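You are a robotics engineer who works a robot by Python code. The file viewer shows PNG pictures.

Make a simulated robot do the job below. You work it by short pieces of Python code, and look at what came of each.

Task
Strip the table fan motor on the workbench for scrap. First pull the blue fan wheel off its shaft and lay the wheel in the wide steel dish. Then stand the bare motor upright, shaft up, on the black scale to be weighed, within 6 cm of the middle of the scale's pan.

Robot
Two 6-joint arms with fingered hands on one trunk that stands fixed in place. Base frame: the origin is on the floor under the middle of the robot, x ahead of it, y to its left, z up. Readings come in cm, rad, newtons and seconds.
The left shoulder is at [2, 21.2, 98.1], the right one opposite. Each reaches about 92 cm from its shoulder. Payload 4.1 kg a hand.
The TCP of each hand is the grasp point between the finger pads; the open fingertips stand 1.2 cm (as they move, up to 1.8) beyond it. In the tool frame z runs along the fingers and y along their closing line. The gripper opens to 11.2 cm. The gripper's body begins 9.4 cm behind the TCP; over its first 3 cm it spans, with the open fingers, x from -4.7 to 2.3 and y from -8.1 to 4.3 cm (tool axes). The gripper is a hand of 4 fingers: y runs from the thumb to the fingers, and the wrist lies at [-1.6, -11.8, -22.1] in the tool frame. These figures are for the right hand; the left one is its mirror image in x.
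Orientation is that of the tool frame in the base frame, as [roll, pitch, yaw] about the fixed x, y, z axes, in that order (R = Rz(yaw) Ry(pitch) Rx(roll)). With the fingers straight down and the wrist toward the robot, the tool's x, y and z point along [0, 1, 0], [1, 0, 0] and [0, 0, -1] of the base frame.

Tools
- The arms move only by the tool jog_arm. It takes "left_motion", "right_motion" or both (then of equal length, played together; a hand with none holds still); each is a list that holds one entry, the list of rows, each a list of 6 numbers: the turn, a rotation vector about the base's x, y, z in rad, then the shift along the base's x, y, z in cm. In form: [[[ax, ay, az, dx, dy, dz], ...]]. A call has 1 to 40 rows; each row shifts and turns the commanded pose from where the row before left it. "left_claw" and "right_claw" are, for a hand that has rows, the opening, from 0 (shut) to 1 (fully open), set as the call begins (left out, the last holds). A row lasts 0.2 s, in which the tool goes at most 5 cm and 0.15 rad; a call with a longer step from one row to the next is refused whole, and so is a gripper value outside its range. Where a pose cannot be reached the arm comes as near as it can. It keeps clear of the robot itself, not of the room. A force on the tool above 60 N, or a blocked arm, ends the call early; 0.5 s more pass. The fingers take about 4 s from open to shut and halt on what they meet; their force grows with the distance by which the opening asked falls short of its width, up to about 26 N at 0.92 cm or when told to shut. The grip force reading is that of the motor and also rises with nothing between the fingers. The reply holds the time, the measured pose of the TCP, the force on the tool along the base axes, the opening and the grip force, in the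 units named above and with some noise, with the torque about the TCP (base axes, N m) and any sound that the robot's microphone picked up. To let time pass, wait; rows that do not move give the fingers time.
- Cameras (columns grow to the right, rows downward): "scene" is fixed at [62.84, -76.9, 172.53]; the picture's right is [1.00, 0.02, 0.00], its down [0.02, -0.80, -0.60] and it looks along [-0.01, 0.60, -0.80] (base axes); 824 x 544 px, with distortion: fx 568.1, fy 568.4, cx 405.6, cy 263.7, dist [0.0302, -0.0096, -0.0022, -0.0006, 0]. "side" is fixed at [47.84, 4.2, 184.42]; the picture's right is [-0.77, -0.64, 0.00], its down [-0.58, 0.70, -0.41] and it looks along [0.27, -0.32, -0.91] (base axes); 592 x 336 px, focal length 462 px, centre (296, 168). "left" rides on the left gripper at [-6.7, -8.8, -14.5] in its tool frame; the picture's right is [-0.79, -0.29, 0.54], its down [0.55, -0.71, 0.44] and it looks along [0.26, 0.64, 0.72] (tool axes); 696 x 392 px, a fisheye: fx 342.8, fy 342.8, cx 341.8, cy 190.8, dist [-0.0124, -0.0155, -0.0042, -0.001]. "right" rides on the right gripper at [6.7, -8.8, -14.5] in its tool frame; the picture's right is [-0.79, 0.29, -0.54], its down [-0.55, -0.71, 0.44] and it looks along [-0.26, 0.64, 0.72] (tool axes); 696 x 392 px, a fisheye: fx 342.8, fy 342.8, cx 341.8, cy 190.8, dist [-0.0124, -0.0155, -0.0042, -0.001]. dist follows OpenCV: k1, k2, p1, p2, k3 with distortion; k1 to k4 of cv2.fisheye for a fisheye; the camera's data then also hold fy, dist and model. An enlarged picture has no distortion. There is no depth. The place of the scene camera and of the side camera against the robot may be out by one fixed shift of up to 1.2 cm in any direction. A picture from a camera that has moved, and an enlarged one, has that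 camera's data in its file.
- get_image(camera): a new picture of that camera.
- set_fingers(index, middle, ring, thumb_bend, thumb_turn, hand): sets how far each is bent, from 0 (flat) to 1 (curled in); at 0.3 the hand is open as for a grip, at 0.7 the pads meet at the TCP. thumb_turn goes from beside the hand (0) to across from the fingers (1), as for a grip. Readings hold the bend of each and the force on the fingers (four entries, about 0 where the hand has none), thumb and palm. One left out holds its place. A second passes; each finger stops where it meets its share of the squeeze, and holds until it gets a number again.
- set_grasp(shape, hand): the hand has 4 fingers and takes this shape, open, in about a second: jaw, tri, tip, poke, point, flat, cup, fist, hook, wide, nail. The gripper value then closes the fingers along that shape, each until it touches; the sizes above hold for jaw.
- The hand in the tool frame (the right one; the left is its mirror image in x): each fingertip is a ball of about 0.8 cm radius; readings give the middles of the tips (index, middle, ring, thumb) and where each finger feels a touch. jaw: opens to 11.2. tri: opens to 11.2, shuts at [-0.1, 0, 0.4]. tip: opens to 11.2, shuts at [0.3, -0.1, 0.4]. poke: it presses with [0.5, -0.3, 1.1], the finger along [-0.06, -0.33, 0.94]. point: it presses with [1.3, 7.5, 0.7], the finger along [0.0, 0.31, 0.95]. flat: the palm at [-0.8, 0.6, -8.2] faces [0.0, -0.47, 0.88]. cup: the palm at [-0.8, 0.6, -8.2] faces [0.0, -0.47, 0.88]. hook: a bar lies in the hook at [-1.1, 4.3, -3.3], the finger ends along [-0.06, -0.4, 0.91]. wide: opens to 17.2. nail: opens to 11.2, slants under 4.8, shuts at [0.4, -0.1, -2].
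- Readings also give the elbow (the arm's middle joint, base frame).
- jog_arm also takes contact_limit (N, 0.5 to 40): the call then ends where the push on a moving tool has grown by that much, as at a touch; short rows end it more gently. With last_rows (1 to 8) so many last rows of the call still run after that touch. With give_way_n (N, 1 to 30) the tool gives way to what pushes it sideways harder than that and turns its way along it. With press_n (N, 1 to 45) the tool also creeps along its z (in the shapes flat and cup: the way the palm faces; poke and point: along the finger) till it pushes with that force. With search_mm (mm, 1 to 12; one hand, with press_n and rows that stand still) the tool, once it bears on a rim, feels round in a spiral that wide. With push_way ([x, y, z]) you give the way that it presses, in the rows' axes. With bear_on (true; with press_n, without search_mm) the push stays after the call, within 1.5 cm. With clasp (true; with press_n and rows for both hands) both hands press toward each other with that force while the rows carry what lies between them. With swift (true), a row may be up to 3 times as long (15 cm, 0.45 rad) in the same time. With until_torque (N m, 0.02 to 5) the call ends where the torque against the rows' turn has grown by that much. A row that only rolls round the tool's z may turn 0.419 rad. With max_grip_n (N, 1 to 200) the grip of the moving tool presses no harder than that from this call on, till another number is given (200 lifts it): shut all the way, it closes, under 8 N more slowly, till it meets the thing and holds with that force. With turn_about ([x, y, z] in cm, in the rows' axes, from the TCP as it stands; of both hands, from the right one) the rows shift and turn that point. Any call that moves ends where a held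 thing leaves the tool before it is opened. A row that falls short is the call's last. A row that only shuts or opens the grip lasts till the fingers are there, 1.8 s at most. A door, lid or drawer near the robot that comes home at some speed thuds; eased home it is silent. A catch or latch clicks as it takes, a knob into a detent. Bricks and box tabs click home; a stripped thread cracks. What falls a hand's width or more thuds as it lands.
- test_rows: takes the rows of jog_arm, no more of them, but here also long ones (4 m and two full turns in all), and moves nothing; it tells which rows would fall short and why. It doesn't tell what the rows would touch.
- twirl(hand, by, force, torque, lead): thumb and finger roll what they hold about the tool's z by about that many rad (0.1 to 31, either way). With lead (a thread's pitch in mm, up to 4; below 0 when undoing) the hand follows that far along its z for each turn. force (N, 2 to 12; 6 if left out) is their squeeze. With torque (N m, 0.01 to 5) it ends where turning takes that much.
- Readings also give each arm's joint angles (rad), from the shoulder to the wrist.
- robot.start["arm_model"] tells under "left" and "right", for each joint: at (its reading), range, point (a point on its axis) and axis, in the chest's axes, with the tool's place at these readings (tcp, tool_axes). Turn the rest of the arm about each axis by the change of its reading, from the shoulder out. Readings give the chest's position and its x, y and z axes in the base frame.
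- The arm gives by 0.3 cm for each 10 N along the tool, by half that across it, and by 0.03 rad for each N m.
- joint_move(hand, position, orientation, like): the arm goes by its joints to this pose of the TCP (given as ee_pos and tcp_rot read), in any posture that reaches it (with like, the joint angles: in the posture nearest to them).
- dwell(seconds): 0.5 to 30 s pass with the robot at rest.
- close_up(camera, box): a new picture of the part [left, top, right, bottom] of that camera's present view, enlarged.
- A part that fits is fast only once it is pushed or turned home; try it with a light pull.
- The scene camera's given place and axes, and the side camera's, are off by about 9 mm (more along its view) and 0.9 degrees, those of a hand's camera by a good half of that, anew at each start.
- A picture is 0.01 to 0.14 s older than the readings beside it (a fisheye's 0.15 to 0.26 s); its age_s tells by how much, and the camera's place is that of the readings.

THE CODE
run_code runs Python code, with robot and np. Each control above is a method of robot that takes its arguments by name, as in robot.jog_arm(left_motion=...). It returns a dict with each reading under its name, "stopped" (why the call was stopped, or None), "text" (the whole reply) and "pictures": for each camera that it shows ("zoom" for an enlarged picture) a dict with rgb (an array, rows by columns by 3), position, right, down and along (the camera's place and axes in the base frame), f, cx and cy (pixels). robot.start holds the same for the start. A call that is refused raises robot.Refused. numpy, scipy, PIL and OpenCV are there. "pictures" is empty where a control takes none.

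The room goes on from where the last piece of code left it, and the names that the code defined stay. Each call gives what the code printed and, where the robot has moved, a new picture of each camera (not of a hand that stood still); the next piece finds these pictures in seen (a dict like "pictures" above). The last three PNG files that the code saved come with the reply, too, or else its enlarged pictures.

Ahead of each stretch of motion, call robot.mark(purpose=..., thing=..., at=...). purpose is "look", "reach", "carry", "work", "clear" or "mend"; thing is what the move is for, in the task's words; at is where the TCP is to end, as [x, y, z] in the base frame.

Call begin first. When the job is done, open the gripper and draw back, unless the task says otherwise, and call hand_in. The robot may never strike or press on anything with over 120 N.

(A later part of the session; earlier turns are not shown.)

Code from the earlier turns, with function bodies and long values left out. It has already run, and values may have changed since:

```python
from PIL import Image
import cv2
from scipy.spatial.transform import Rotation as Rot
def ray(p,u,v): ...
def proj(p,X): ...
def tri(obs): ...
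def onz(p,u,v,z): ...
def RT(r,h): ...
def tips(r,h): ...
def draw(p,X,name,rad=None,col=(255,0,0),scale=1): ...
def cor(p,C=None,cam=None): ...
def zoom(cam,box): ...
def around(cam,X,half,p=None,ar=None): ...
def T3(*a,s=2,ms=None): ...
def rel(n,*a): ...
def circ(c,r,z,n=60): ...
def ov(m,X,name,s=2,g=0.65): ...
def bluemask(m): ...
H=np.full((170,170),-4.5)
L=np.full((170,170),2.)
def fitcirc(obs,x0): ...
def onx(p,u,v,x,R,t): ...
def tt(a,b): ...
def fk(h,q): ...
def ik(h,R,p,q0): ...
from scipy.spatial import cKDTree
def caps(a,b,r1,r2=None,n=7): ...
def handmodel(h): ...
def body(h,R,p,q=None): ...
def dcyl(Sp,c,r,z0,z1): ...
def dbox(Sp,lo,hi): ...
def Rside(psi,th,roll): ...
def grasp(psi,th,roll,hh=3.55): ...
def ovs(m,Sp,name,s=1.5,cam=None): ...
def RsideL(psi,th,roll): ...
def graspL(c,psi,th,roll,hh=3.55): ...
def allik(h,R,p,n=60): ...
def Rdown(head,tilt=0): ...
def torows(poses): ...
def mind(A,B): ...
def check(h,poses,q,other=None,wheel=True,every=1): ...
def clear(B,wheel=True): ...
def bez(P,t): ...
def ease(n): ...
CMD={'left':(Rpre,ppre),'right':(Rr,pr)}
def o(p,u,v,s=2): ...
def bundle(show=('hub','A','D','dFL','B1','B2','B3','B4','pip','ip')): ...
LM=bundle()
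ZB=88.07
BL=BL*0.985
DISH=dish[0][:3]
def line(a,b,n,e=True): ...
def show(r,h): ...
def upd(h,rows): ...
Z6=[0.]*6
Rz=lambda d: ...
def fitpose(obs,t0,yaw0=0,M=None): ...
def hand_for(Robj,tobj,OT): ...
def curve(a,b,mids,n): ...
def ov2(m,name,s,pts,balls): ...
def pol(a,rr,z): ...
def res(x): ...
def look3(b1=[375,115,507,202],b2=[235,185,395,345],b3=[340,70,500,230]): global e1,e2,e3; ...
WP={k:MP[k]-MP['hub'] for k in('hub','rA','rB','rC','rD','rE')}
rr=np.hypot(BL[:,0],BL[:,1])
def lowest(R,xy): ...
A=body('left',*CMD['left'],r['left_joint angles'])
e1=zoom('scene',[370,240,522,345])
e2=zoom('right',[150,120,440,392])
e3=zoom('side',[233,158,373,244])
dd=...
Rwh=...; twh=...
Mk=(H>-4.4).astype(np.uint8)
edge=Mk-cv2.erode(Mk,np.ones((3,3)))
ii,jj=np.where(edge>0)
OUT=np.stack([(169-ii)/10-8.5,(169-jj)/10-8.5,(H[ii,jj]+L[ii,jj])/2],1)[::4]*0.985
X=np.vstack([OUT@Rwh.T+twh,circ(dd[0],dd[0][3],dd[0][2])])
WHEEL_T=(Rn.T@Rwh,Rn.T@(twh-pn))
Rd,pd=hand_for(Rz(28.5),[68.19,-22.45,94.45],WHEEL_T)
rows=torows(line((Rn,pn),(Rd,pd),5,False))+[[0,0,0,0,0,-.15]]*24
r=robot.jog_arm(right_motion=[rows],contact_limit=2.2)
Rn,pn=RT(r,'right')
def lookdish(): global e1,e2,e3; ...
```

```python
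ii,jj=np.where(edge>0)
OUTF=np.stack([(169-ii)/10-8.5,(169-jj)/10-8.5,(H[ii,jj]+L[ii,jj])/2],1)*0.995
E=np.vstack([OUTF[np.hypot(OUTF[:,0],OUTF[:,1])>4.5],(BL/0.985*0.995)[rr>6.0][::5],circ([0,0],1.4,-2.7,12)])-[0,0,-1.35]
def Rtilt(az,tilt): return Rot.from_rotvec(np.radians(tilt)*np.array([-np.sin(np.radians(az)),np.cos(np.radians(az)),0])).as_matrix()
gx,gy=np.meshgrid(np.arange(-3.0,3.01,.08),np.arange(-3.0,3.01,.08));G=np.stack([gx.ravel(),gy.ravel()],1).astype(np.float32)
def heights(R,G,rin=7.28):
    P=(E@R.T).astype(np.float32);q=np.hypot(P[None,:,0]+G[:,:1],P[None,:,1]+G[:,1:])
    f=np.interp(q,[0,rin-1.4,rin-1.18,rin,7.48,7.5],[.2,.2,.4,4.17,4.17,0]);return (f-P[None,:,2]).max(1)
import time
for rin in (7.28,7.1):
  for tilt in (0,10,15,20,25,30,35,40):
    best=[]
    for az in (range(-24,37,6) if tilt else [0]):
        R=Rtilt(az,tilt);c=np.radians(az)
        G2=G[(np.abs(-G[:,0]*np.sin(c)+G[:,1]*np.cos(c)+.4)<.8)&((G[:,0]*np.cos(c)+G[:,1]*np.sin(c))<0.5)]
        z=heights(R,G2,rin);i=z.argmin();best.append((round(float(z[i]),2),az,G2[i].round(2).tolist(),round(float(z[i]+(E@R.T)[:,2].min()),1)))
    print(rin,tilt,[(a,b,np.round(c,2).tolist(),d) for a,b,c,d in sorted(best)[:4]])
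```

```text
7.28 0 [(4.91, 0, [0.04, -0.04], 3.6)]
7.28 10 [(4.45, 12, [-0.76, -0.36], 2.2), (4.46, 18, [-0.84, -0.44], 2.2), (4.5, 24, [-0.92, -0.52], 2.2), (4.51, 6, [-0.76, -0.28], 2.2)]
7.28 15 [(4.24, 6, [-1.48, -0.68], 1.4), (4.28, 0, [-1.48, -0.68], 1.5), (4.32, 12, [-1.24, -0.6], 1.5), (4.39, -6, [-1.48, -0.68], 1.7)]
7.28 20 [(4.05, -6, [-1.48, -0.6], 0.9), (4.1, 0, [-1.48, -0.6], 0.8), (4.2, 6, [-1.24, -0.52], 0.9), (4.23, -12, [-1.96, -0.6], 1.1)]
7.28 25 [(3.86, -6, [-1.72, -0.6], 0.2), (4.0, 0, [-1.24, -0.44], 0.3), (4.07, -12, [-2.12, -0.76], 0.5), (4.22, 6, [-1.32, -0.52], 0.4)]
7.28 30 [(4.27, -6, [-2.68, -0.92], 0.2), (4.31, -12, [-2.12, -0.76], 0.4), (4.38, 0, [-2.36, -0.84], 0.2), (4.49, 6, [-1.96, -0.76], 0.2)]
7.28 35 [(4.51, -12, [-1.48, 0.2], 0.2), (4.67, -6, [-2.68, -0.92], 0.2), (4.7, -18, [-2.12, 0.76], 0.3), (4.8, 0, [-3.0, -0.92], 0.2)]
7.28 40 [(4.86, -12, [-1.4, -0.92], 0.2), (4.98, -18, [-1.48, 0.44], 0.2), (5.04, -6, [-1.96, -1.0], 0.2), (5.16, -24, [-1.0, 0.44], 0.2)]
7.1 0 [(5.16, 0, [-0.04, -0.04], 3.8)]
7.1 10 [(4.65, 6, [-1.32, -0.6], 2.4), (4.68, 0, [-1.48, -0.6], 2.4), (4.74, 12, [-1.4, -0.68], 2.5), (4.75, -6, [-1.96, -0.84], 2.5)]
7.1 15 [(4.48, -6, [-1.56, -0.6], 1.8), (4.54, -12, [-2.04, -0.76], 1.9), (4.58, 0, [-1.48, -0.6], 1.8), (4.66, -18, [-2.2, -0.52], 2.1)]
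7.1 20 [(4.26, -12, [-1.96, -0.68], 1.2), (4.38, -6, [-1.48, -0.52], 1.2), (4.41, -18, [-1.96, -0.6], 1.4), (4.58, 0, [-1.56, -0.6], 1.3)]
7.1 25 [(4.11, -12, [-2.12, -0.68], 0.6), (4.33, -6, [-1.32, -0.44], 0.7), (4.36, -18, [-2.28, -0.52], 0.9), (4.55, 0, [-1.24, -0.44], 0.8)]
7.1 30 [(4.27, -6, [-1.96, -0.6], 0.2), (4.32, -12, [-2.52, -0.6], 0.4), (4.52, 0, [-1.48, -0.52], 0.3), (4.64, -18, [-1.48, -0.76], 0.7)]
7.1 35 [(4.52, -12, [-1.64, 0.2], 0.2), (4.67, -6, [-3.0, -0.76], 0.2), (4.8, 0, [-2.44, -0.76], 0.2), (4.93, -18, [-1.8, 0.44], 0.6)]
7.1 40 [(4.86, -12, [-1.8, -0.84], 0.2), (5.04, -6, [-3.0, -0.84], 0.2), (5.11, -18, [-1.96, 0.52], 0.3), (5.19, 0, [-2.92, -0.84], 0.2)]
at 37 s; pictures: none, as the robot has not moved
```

```python
Rwh,twh=fitpose([('hub',*o(e1,823,423)),('rB',*o(e1,863,659)),('rA',*o(e1,611,546)),('eA1',*o(e1,402,667)),('eA2',*o(e1,471,721)),('eB1',*o(e1,915,881)),('rC',*o(e1,1056,494)),
 ('hub',*o(e2,935,626)),('rE',*o(e2,666,666)),('rA',*o(e2,870,922)),('eE1',*o(e2,330,729)),('eE2',*o(e2,411,911)),('rD',*o(e3,460,355)),('rE',*o(e3,605,437))],DISH+[0,0,2.3],29,WP)
WHEEL_T=(Rn.T@Rwh,Rn.T@(twh-pn));DC=np.array([68.2,-22.45,ZB]);YW=np.degrees(np.arctan2(Rwh[1,0],Rwh[0,0]))
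P=[(Rn,pn)]
for tilt in (3,6,10,14,18,21,23,25):
    f=np.interp(tilt,[0,10,18,25],[0,.62,.9,1]);xy=np.array([-1.9,-.64])*f
    R=Rtilt(-9,tilt);za=heights(R,xy[None],7.28)[0];zb=heights(R,xy[None],7.1)[0]
    z=np.interp(tilt,[0,6,14,21,25],[5.15,5.3,5.0,4.6,4.35])
    Ro_=Rz(YW)@R;c=DC+Rz(YW)@[xy[0],xy[1],z];P.append(hand_for(Ro_,c+Ro_@[0,0,1.35],WHEEL_T));print(tilt,xy,round(za,2),round(zb,2),round(z,2))
_=check('right',P,np.array(r['right_joint angles']),A,False)
print(robot.test_rows(right_motion=[torows(P)])['text'])
```

```text
base [ 68.24  -22.482  94.707] up [ 0.015 -0.011  1.   ] yaw 28.1 hub [ 68.24  -22.482  94.707] res [0.02 0.03 0.01 0.06 0.01 0.07 0.06 0.09 0.05 0.04 0.07 0.05 0.15 0.13]
3 [-0.353 -0.119] 5.06 5.15 5.22
6 [-0.707 -0.238] 4.99 5.0 5.3
10 [-1.178 -0.397] 4.86 4.88 5.15
14 [-1.444 -0.486] 4.71 4.71 5.0
18 [-1.71  -0.576] 4.28 4.42 4.77
21 [-1.791 -0.603] 4.12 4.33 4.6
23 [-1.846 -0.622] 4.01 4.26 4.47
25 [-1.9  -0.64] 3.98 4.25 4.35
0 [ 68.2 -22.2  94.5] [-0.16  0.66  1.62 -1.33  0.49  0.94] 0.0 {'dish': (0.8, 'thumb')} (8.7, 'cam', 'cam')
1 [ 67.9 -22.4  94.4] [-0.18  0.67  1.58 -1.24  0.54  0.84] 0.0 {'dish': (0.7, 'index'), 'bench': (4.9, 'index')} (8.7, 'cam', 'cam')
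2 [ 67.7 -22.7  94.5] [-0.19  0.7   1.51 -1.11  0.61  0.69] 0.0 {'dish': (0.4, 'index'), 'bench': (4.6, 'index')} (9.2, 'cam', 'cam')
3 [ 67.4 -23.   94.3] [-0.21  0.73  1.41 -0.98  0.71  0.55] 0.0 {'dish': (-0.2, 'index'), 'bench': (4.0, 'index')} (9.7, 'cam', 'cam')
4 [ 67.3 -23.2  94.2] [-0.22  0.78  1.3  -0.88  0.81  0.42] 0.0 {'dish': (-0.8, 'index'), 'bench': (3.4, 'index')} (10.1, 'cam', 'cam')
5 [ 67.2 -23.3  93.9] [-0.23  0.83  1.19 -0.81  0.92  0.32] 0.0 {'dish': (-1.4, 'index'), 'bench': (2.7, 'index')} (10.5, 'cam', 'cam')
6 [ 67.2 -23.4  93.7] [-0.23  0.88  1.08 -0.77  1.01  0.25] 0.0 {'dish': (-1.9, 'index'), 'bench': (2.2, 'index')} (10.8, 'cam', 'cam')
7 [ 67.2 -23.4  93.6] [-0.23  0.92  1.01 -0.74  1.07  0.21] 0.0 {'dish': (-2.3, 'index'), 'bench': (1.9, 'index')} (11.0, 'cam', 'cam')
8 [ 67.2 -23.5  93.4] [-0.24  0.96  0.92 -0.72  1.14  0.16] 0.0 {'dish': (-2.6, 'index'), 'bench': (1.6, 'index')} (11.2, 'cam', 'cam')
every row is in reach
right fingertips at the last pose, as now bent (base frame): [[68.4, -22.7, 92.2], [68.9, -24.4, 92.8], [67.3, -23.9, 100.7], [65.4, -23.7, 93.8]]
at 37 s; pictures: scene, side
```

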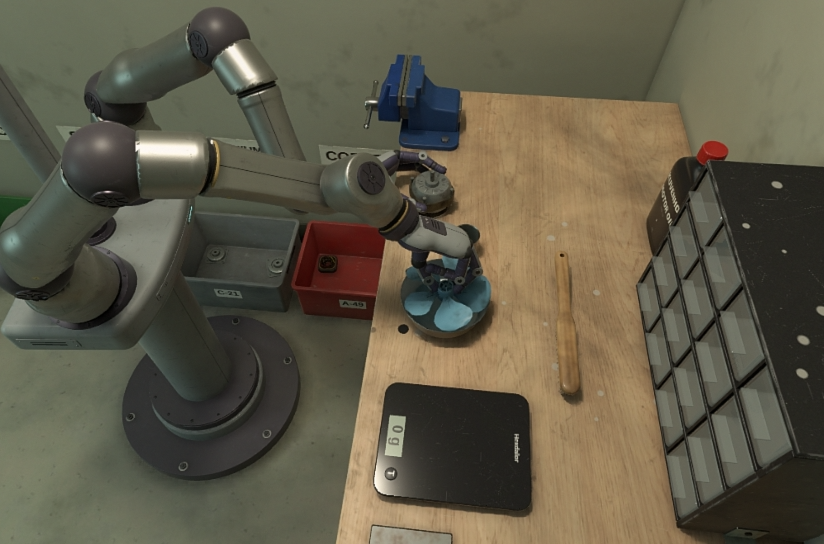

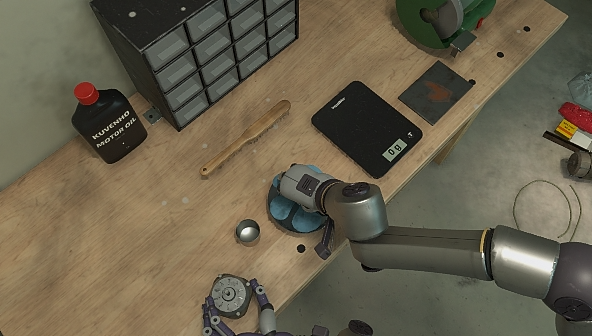

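```python
P=[(Rn,pn)];K4=Rz(-72)
for tilt in (3,6,9,12,15,18,20,22,23.5,25):
    f=np.interp(tilt,[0,10,18,25],[0,.62,.9,1]);xy=np.array([-1.9,-.64])*f
    R=K4@Rtilt(-9,tilt)@K4.T
    z=np.interp(tilt,[0,6,14,21,25],[5.3,5.3,5.05,4.65,4.4])
    Ro_=Rz(YW)@R;c=DC+Rz(YW)@K4@[xy[0],xy[1],z];P.append(hand_for(Ro_,c+Ro_@[0,0,1.35],WHEEL_T))
rows=torows(P)+[[0,0,0,0,0,-.12]]*4
t=robot.test_rows(right_motion=[rows])['text'];print(t);assert t.startswith('every')
r=robot.jog_arm(right_motion=[rows],contact_limit=3.5);show(r,'right')
Rn,pn=RT(r,'right');CMD['right']=(Rn,pn);print(Rn@WHEEL_T[1]+pn,(Rn@WHEEL_T[0])[:,2])
lookdish()
```

```text
every row is in reach
right fingertips at the last pose, as now bent (base frame): [[68.0, -20.7, 92.5], [68.4, -22.5, 92.3], [65.5, -25.5, 99.3], [64.7, -22.0, 93.1]]
t 39.9 stopped stopped in row 13 (right hand): the force on the tool changed by as much as was asked; the commanded pose now lies on the row's line, as far along as the tool got
right_ee_pos: [66.58, -21.76, 93.46]
right_tcp_rot: [-2.993, -0.121, 1.691]
right_force: [0.1, -0.7, 0.7]
right_torque: [0.0, 0.03, 0.0]
right_grip_width: 2.11
right_finger_force: 25.8
right_shape: tri
right_bend: [0.63, 0.63, 1.0, 0.62, 1.0]
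right_finger forces: [10.0, 14.1, 0.1, 0.0, 23.7, 0.0]
right_fingertips: [[0.83, 1.75, 0.37], [-1.13, 1.89, 0.4], [-2.8, -2.42, -6.23], [0.01, -1.82, 0.15]]
right_touch: [[0.62, 1.3, 0.46], [-0.82, 1.47, 0.41], -, [0.12, -1.35, 0.26]]
right_joint angles: [-0.119, 0.757, 0.0, 1.178, -0.293, 0.763, 0.112]
right_elbow: [30.12, -26.28, 122.34]
right joints allow a turn about the tool's z of: [1.396, -0.698]
stopped in row 13 (right hand): the force on the tool changed by as much as was asked; the commanded pose now lies on the row's line, as far along as the tool got
[ 66.702 -22.11   93.529] [ 0.249 -0.338  0.908]
at 40 s; pictures: scene, right, side, a.png, b.png, c.png
```

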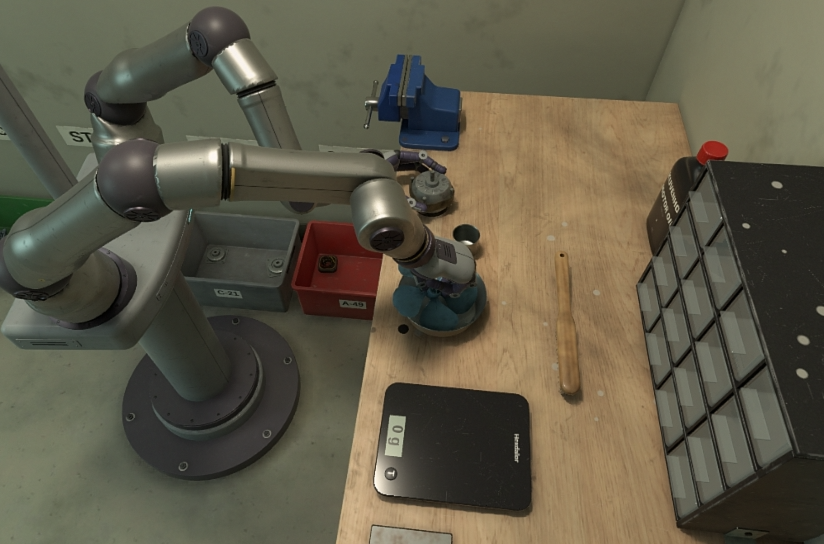

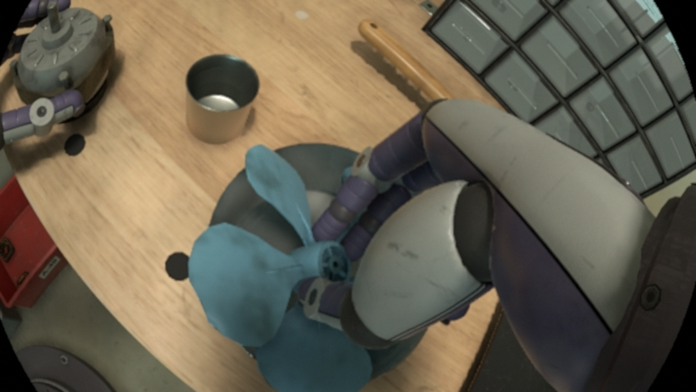

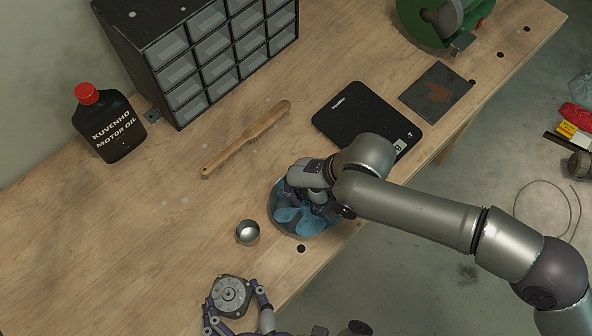

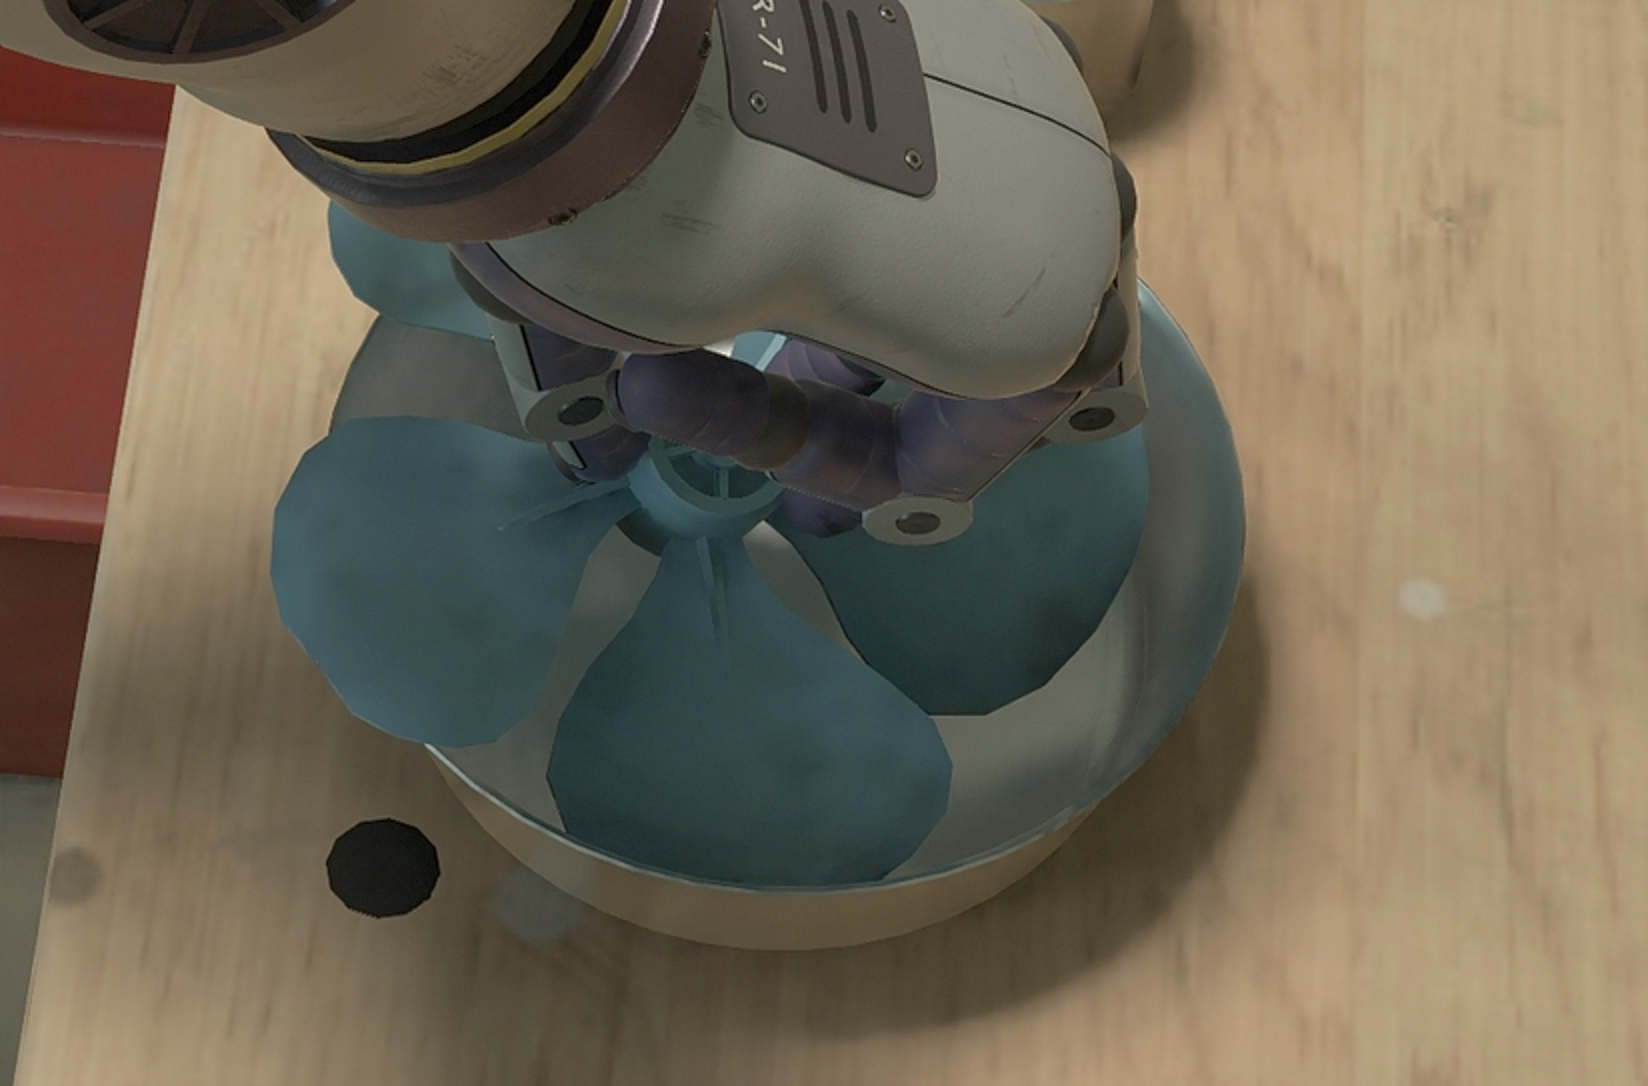

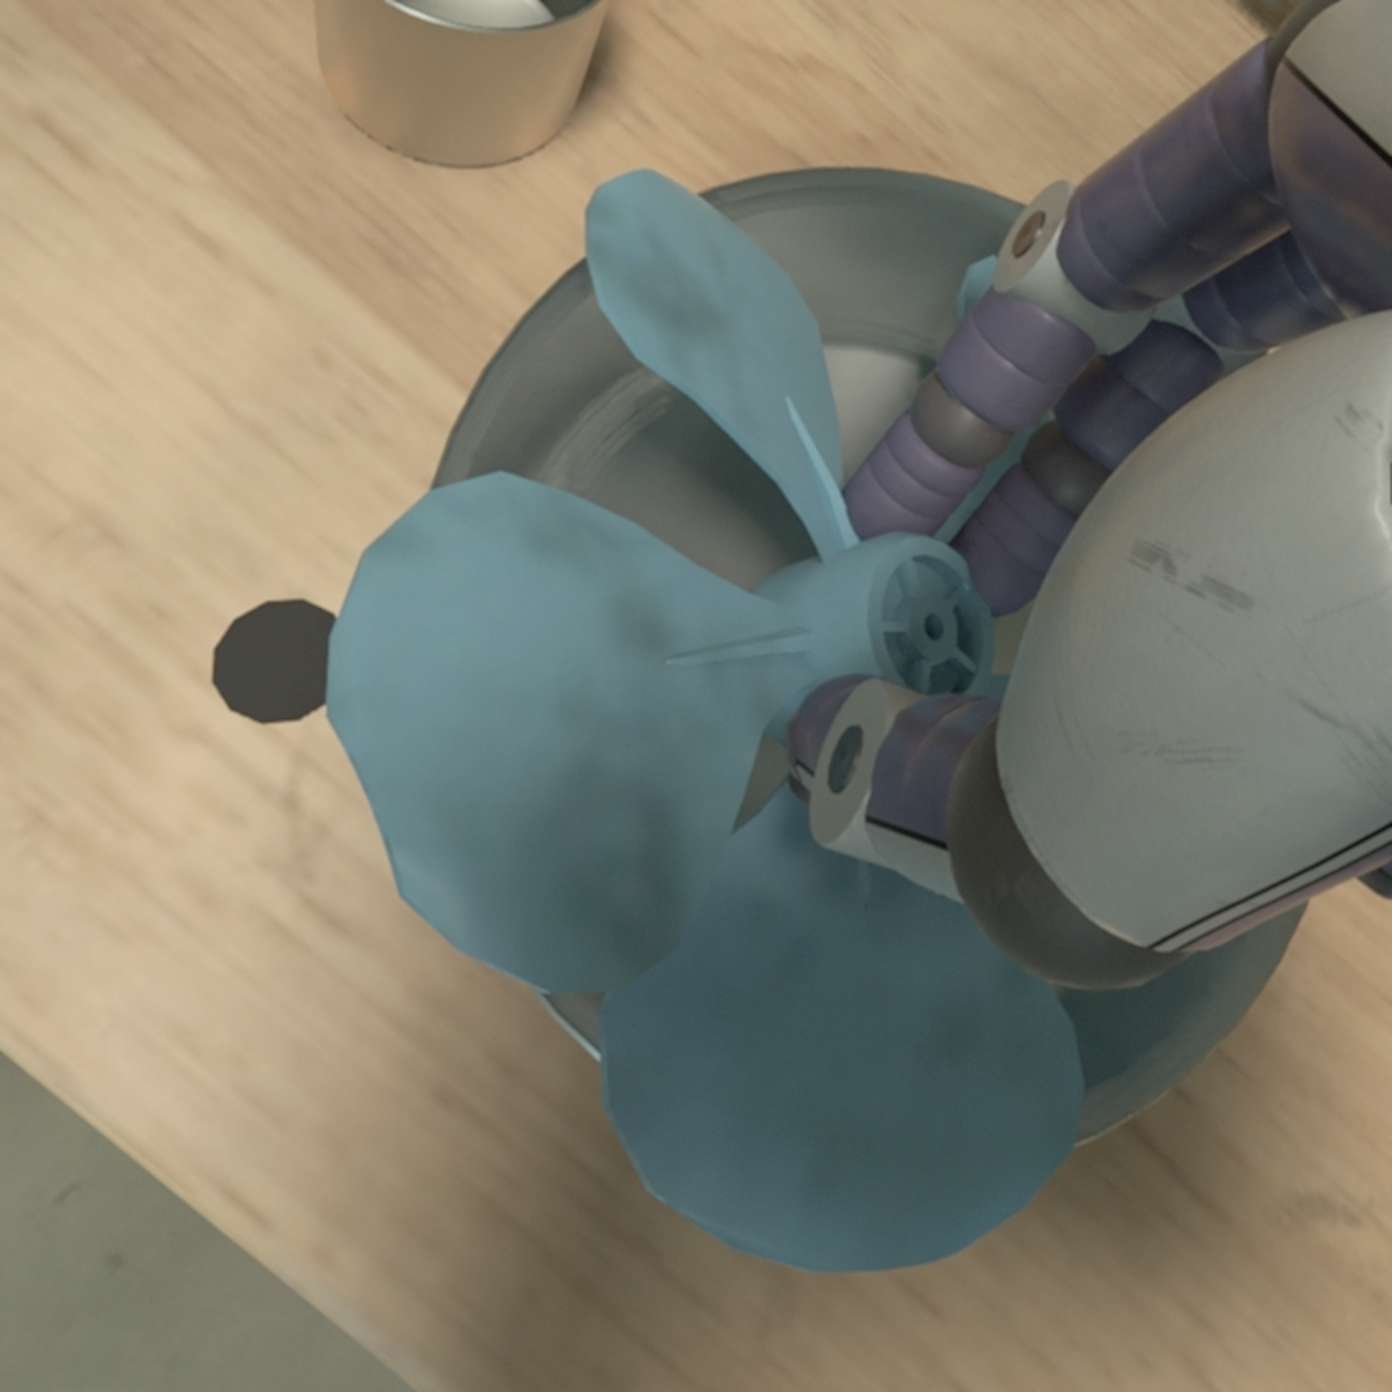

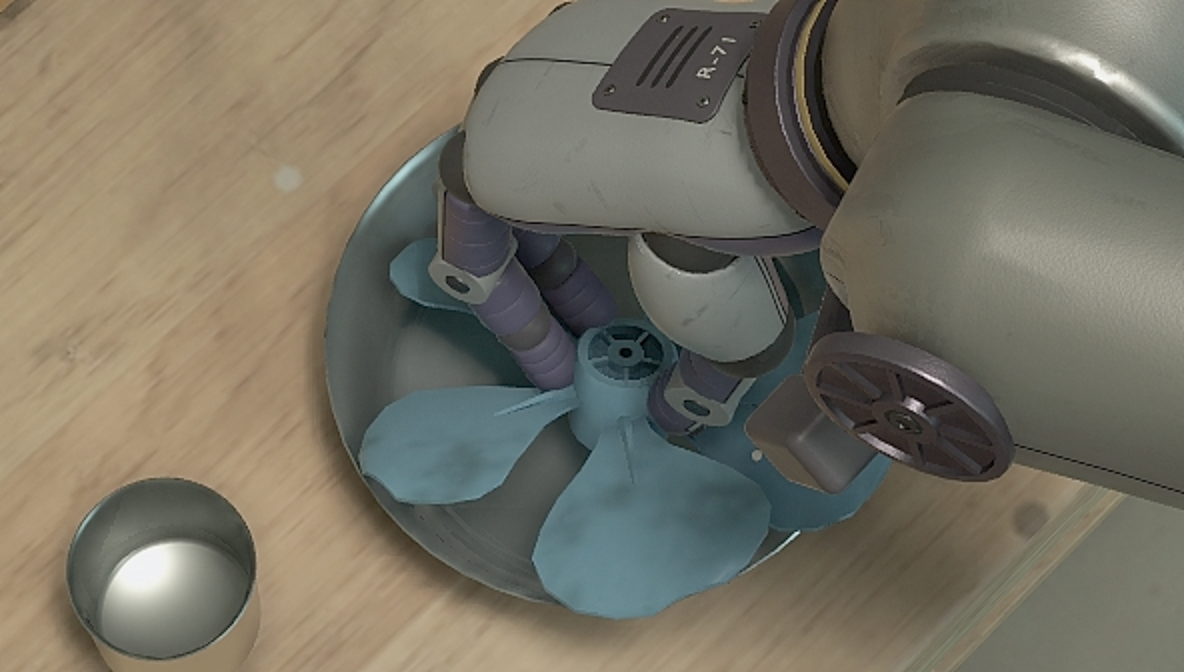

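```python
Rwh,twh=fitpose([('rB',*o(e1,727,675)),('rA',*o(e1,498,529)),
 ('hub',*o(e2,933,626)),('rE',*o(e2,665,661)),('rD',*o(e2,787,396)),('rA',*o(e2,866,913)),('eE1',*o(e2,327,712)),('eE2',*o(e2,400,895)),('hub',*o(e3,626,352)),('rD',*o(e3,494,414)),('rE',*o(e3,633,486))],DISH+[0,0,2.3],29,WP)
dd=fitcirc([o(e1,332,420),o(e1,375,320),o(e1,500,803),o(e1,790,889),o(e1,1100,797),o(e1,1245,520),o(e1,1180,330),o(e2,840,167),o(e2,520,325),o(e2,440,470),o(e2,1240,1030),o(e3,325,350),o(e3,400,168),o(e3,500,592)],[68,-22,92,7.5]);print(dd)
DC=np.r_[dd[0][:2],ZB];c=twh-Rwh@[0,0,1.35]-DC;print('centre in dish',c)
Pw=E@Rwh.T+c;q=np.hypot(Pw[:,0],Pw[:,1]);an=(np.degrees(np.arctan2(E[:,1],E[:,0]))-144)%360//72
prof=np.array([[0,.15],[5.9,.15],[6.15,.4],[7.33,4.17],[7.45,4.17]]);pp=np.vstack([np.linspace(a,b,80) for a,b in zip(prof[:-1],prof[1:])]);dist=cKDTree(pp).query(np.c_[q,Pw[:,2]])[0]
for k in range(5):
    s=np.where(an==k)[0];i=s[dist[s].argmin()];print('ABCDE'[k],'gap %.2f'%dist[i],Pw[i],'r %.2f'%q[i],'z',Pw[s,2].min().round(2),Pw[s,2].max().round(2),'rmax',q[s].max().round(2))
G2=G[np.hypot(*(G-c[:2]).T)<1.2];z=heights(Rwh,G2,7.1);print(z.min(),G2[z.argmin()])
```

```text
base [ 66.724 -21.998  93.568] up [ 0.238 -0.314  0.919] yaw 27.4 hub [ 66.724 -21.998  93.568] res [0.1  0.04 0.09 0.05 0.07 0.08 0.05 0.05 0.04 0.03 0.16]
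(array([ 67.681, -22.266,  92.361,   7.453]), np.float64(0.1711728833735684))
centre in dish [-1.278  0.693  4.257]
A gap 0.04 [-7.375 -0.778  4.205] r 7.42 z 2.83 5.07 rmax 8.36
B gap 0.26 [-1.018 -6.106  1.384] r 6.19 z 1.25 3.79 rmax 6.25
C gap 0.64 [ 3.708 -1.879  0.792] r 4.16 z 0.79 5.06 rmax 6.33
D gap 0.13 [2.991 6.522 4.123] r 7.18 z 2.86 7.59 rmax 7.6
E gap 1.16 [-2.918  6.167  5.209] r 6.82 z 3.54 7.67 rmax 8.33
4.304044528007507 [-1.4   0.68]
at 40 s; pictures: none, as the robot has not moved
```

```python
CMD['left']=RT(r,'left');Rm,pm=CMD['left']
Rpk=RsideL(-22,28,6);ppk=np.array([54.5,6,96.])
PLr=curve((Rm,pm),(Rpk,ppk),[pm+[-4,1.5,.5]],10)
qs=check('left',PLr,np.array(r['left_joint angles']),body('right',Rn,pn,r['right_joint angles']),False)
mot=np.array([66.35,2.05,ZB])
print([round(min(dcyl(v,mot,4.5,ZB,ZB+5.5) for v in body('left',*x).values()),1) for x in PLr])
AL=body('left',Rpk,ppk,qs[-1])
for z in (92,97,103):
    R=Rdown(23);p=np.array([66.35,2.05,z]);q,e=ik('right',R,p,r['right_joint angles']);print(q,mind(AL,body('right',R,p,q)),clear(body('right',R,p,q),False))
up=Rwh[:,2];PRr=curve((Rn,pn),(Rdown(9),np.array([66.8,-20.5,102.])),[pn+up*3],10)
rl_=[Z6]*5+torows(PLr);rr_=[Z6]*5+torows(PRr)
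print(robot.test_rows(left_motion=[rl_],right_motion=[rr_])['text'])
```

```text
0 [66.   1.5 92.6] [-0.56  1.05  1.71  0.87 -1.32  0.69] 0.0 {'bench': (1.3, 'ring')} (14.8, 'cam', 'cam')
1 [65.6  1.7 92.7] [-0.56  1.04  1.73  0.88 -1.32  0.68] 0.0 {'bench': (1.4, 'ring')} (15.0, 'cam', 'cam')
2 [64.9  1.9 92.8] [-0.56  1.02  1.76  0.9  -1.31  0.67] 0.0 {'bench': (1.5, 'ring')} (15.2, 'cam', 'cam')
3 [63.9  2.3 93. ] [-0.57  0.98  1.8   0.92 -1.29  0.66] 0.0 {'bench': (1.7, 'ring')} (15.6, 'cam', 'cam')
4 [62.6  2.8 93.3] [-0.58  0.94  1.84  0.95 -1.28  0.64] 0.0 {'bench': (2.0, 'ring')} (16.1, 'cam', 'cam')
5 [61.1  3.4 93.7] [-0.6   0.9   1.9   0.99 -1.27  0.62] 0.0 {'bench': (2.4, 'ring')} (16.8, 'cam', 'cam')
6 [59.5  4.  94.2] [-0.61  0.85  1.95  1.02 -1.25  0.6 ] 0.0 {'bench': (2.9, 'ring')} (17.6, 'cam', 'cam')
7 [57.9  4.7 94.8] [-0.63  0.8   2.    1.06 -1.23  0.58] 0.0 {'bench': (3.4, 'ring')} (18.5, 'cam', 'cam')
8 [56.4  5.3 95.3] [-0.64  0.75  2.04  1.1  -1.22  0.55] 0.0 {'bench': (4.0, 'ring'), 'vise': (4.5, 'middle')} (19.5, 'cam', 'cam')
9 [55.2  5.7 95.7] [-0.65  0.72  2.08  1.13 -1.21  0.53] 0.0 {'bench': (4.4, 'ring'), 'vise': (4.0, 'middle')} (20.3, 'cam', 'cam')
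10 [54.5  6.  96. ] [-0.66  0.69  2.09  1.14 -1.2   0.52] 0.0 {'bench': (4.7, 'ring'), 'vise': (3.8, 'middle')} (20.5, 'fore', 'upper')
[np.float64(0.4), np.float64(0.5), np.float64(0.6), np.float64(0.8), np.float64(1.3), np.float64(2.2), np.float64(3.4), np.float64(4.8), np.float64(6.2), np.float64(7.3), np.float64(8.0)]
[-0.463  0.893  0.     1.342 -0.681  0.487  0.496] (6.2, 'cam', 'fore') {'cup': (7.8, 'ring'), 'dish': (14.9, 'thumb'), 'bench': (2.7, 'index'), 'vise': (11.1, 'index')}
[-0.497  0.867  0.     1.205 -0.55   0.637  0.364] (6.8, 'thumb', 'thumb') {'cup': (8.9, 'ring'), 'dish': (15.5, 'thumb'), 'bench': (7.7, 'index'), 'vise': (12.7, 'index')}
[-0.532  0.868  0.     0.987 -0.453  0.843  0.252] (9.5, 'thumb', 'thumb') {'cup': (12.7, 'ring'), 'dish': (18.1, 'thumb'), 'bench': (13.7, 'index'), 'vise': (13.0, 'index')}
every row is in reach
left fingertips at the last pose, as now bent (base frame): [[57.2, 9.6, 96.9], [56.7, 11.0, 95.2], [55.3, 11.4, 93.4], [52.9, 1.8, 95.3]]
right fingertips at the last pose, as now bent (base frame): [[68.4, -19.4, 101.7], [68.7, -21.3, 101.7], [64.8, -23.6, 108.4], [65.0, -20.6, 101.9]]
at 40 s; pictures: scene, side
```

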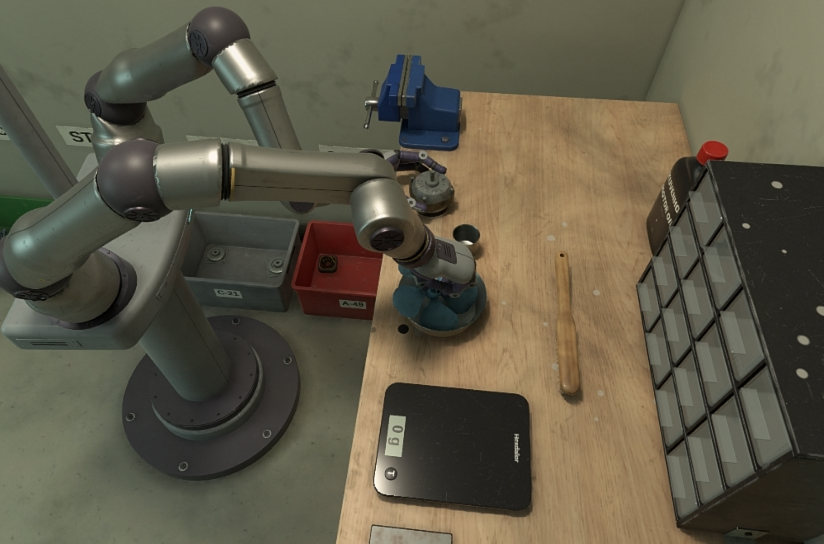

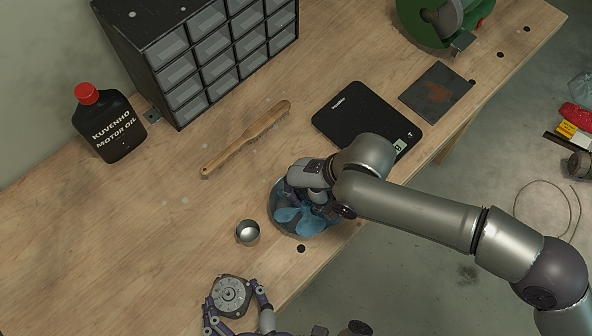

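```python
robot.mark(purpose='clear',thing='blue fan wheel',at=[66.8,-20.5,102.])
r=robot.jog_arm(left_motion=[[Z6]],right_motion=[[Z6]],left_claw=1.0,right_claw=0.3);show(r,'both')
if r['left_grip_width']>10.5 and r['right_grip_width']>2.9 and max(r['right_finger forces'])<1.0 and max(r['left_finger forces'])<1.0:
    r=robot.jog_arm(left_motion=[torows(PLr)],right_motion=[torows(PRr)]);show(r,'both')
lookdish()
```

```text
t 42.6 stopped None
left_ee_pos: [66.11, 1.6, 92.53]
left_tcp_rot: [2.568, 1.296, 2.173]
left_force: [-0.2, 0.0, -0.4]
left_mean force: [0.11, -0.02, -0.26]
left_torque: [0.01, -0.01, -0.01]
left_grip_width: 10.61
left_finger_force: 0.0
left_shape: jaw
left_bend: [0.3, 0.3, 0.3, 0.34, 0.97]
left_finger forces: [0.0, 0.1, 0.0, 0.1, 0.0, 0.0]
left_fingertips: [[-1.25, 6.23, 0.45], [1.11, 6.46, 0.51], [3.42, 6.4, -0.02], [0.03, -6.4, 0.22]]
left_joint angles: [-0.553, 1.051, 0.0, 1.714, 0.866, -1.321, 0.691]
left_elbow: [30.97, 9.64, 118.78]
right_ee_pos: [66.57, -21.78, 93.64]
right_tcp_rot: [-2.995, -0.121, 1.691]
right_force: [1.0, -1.2, 1.9]
right_mean force: [-0.13, -0.16, 1.24]
right_torque: [-0.05, 0.06, 0.04]
right_grip_width: 3.23
right_finger_force: 0.0
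right_shape: tri
right_bend: [0.58, 0.58, 0.94, 0.58, 1.0]
right_finger forces: [0.1, 0.1, 0.0, 0.1, 2.4, 0.0]
right_fingertips: [[0.8, 2.55, 0.45], [-1.12, 2.53, 0.45], [-2.69, -2.07, -4.5], [-0.01, -2.78, 0.41]]
right_touch: [-, -, -, [-0.62, -3.11, 1.32]]
right_joint angles: [-0.119, 0.757, 0.0, 1.175, -0.295, 0.763, 0.112]
right_elbow: [30.12, -26.28, 122.34]
left joints allow a turn about the tool's z of: [4.014, -1.92]
right joints allow a turn about the tool's z of: [1.396, -0.698]
at 43 s; pictures: scene, right, left, side, a.png, b.png, c.png
```

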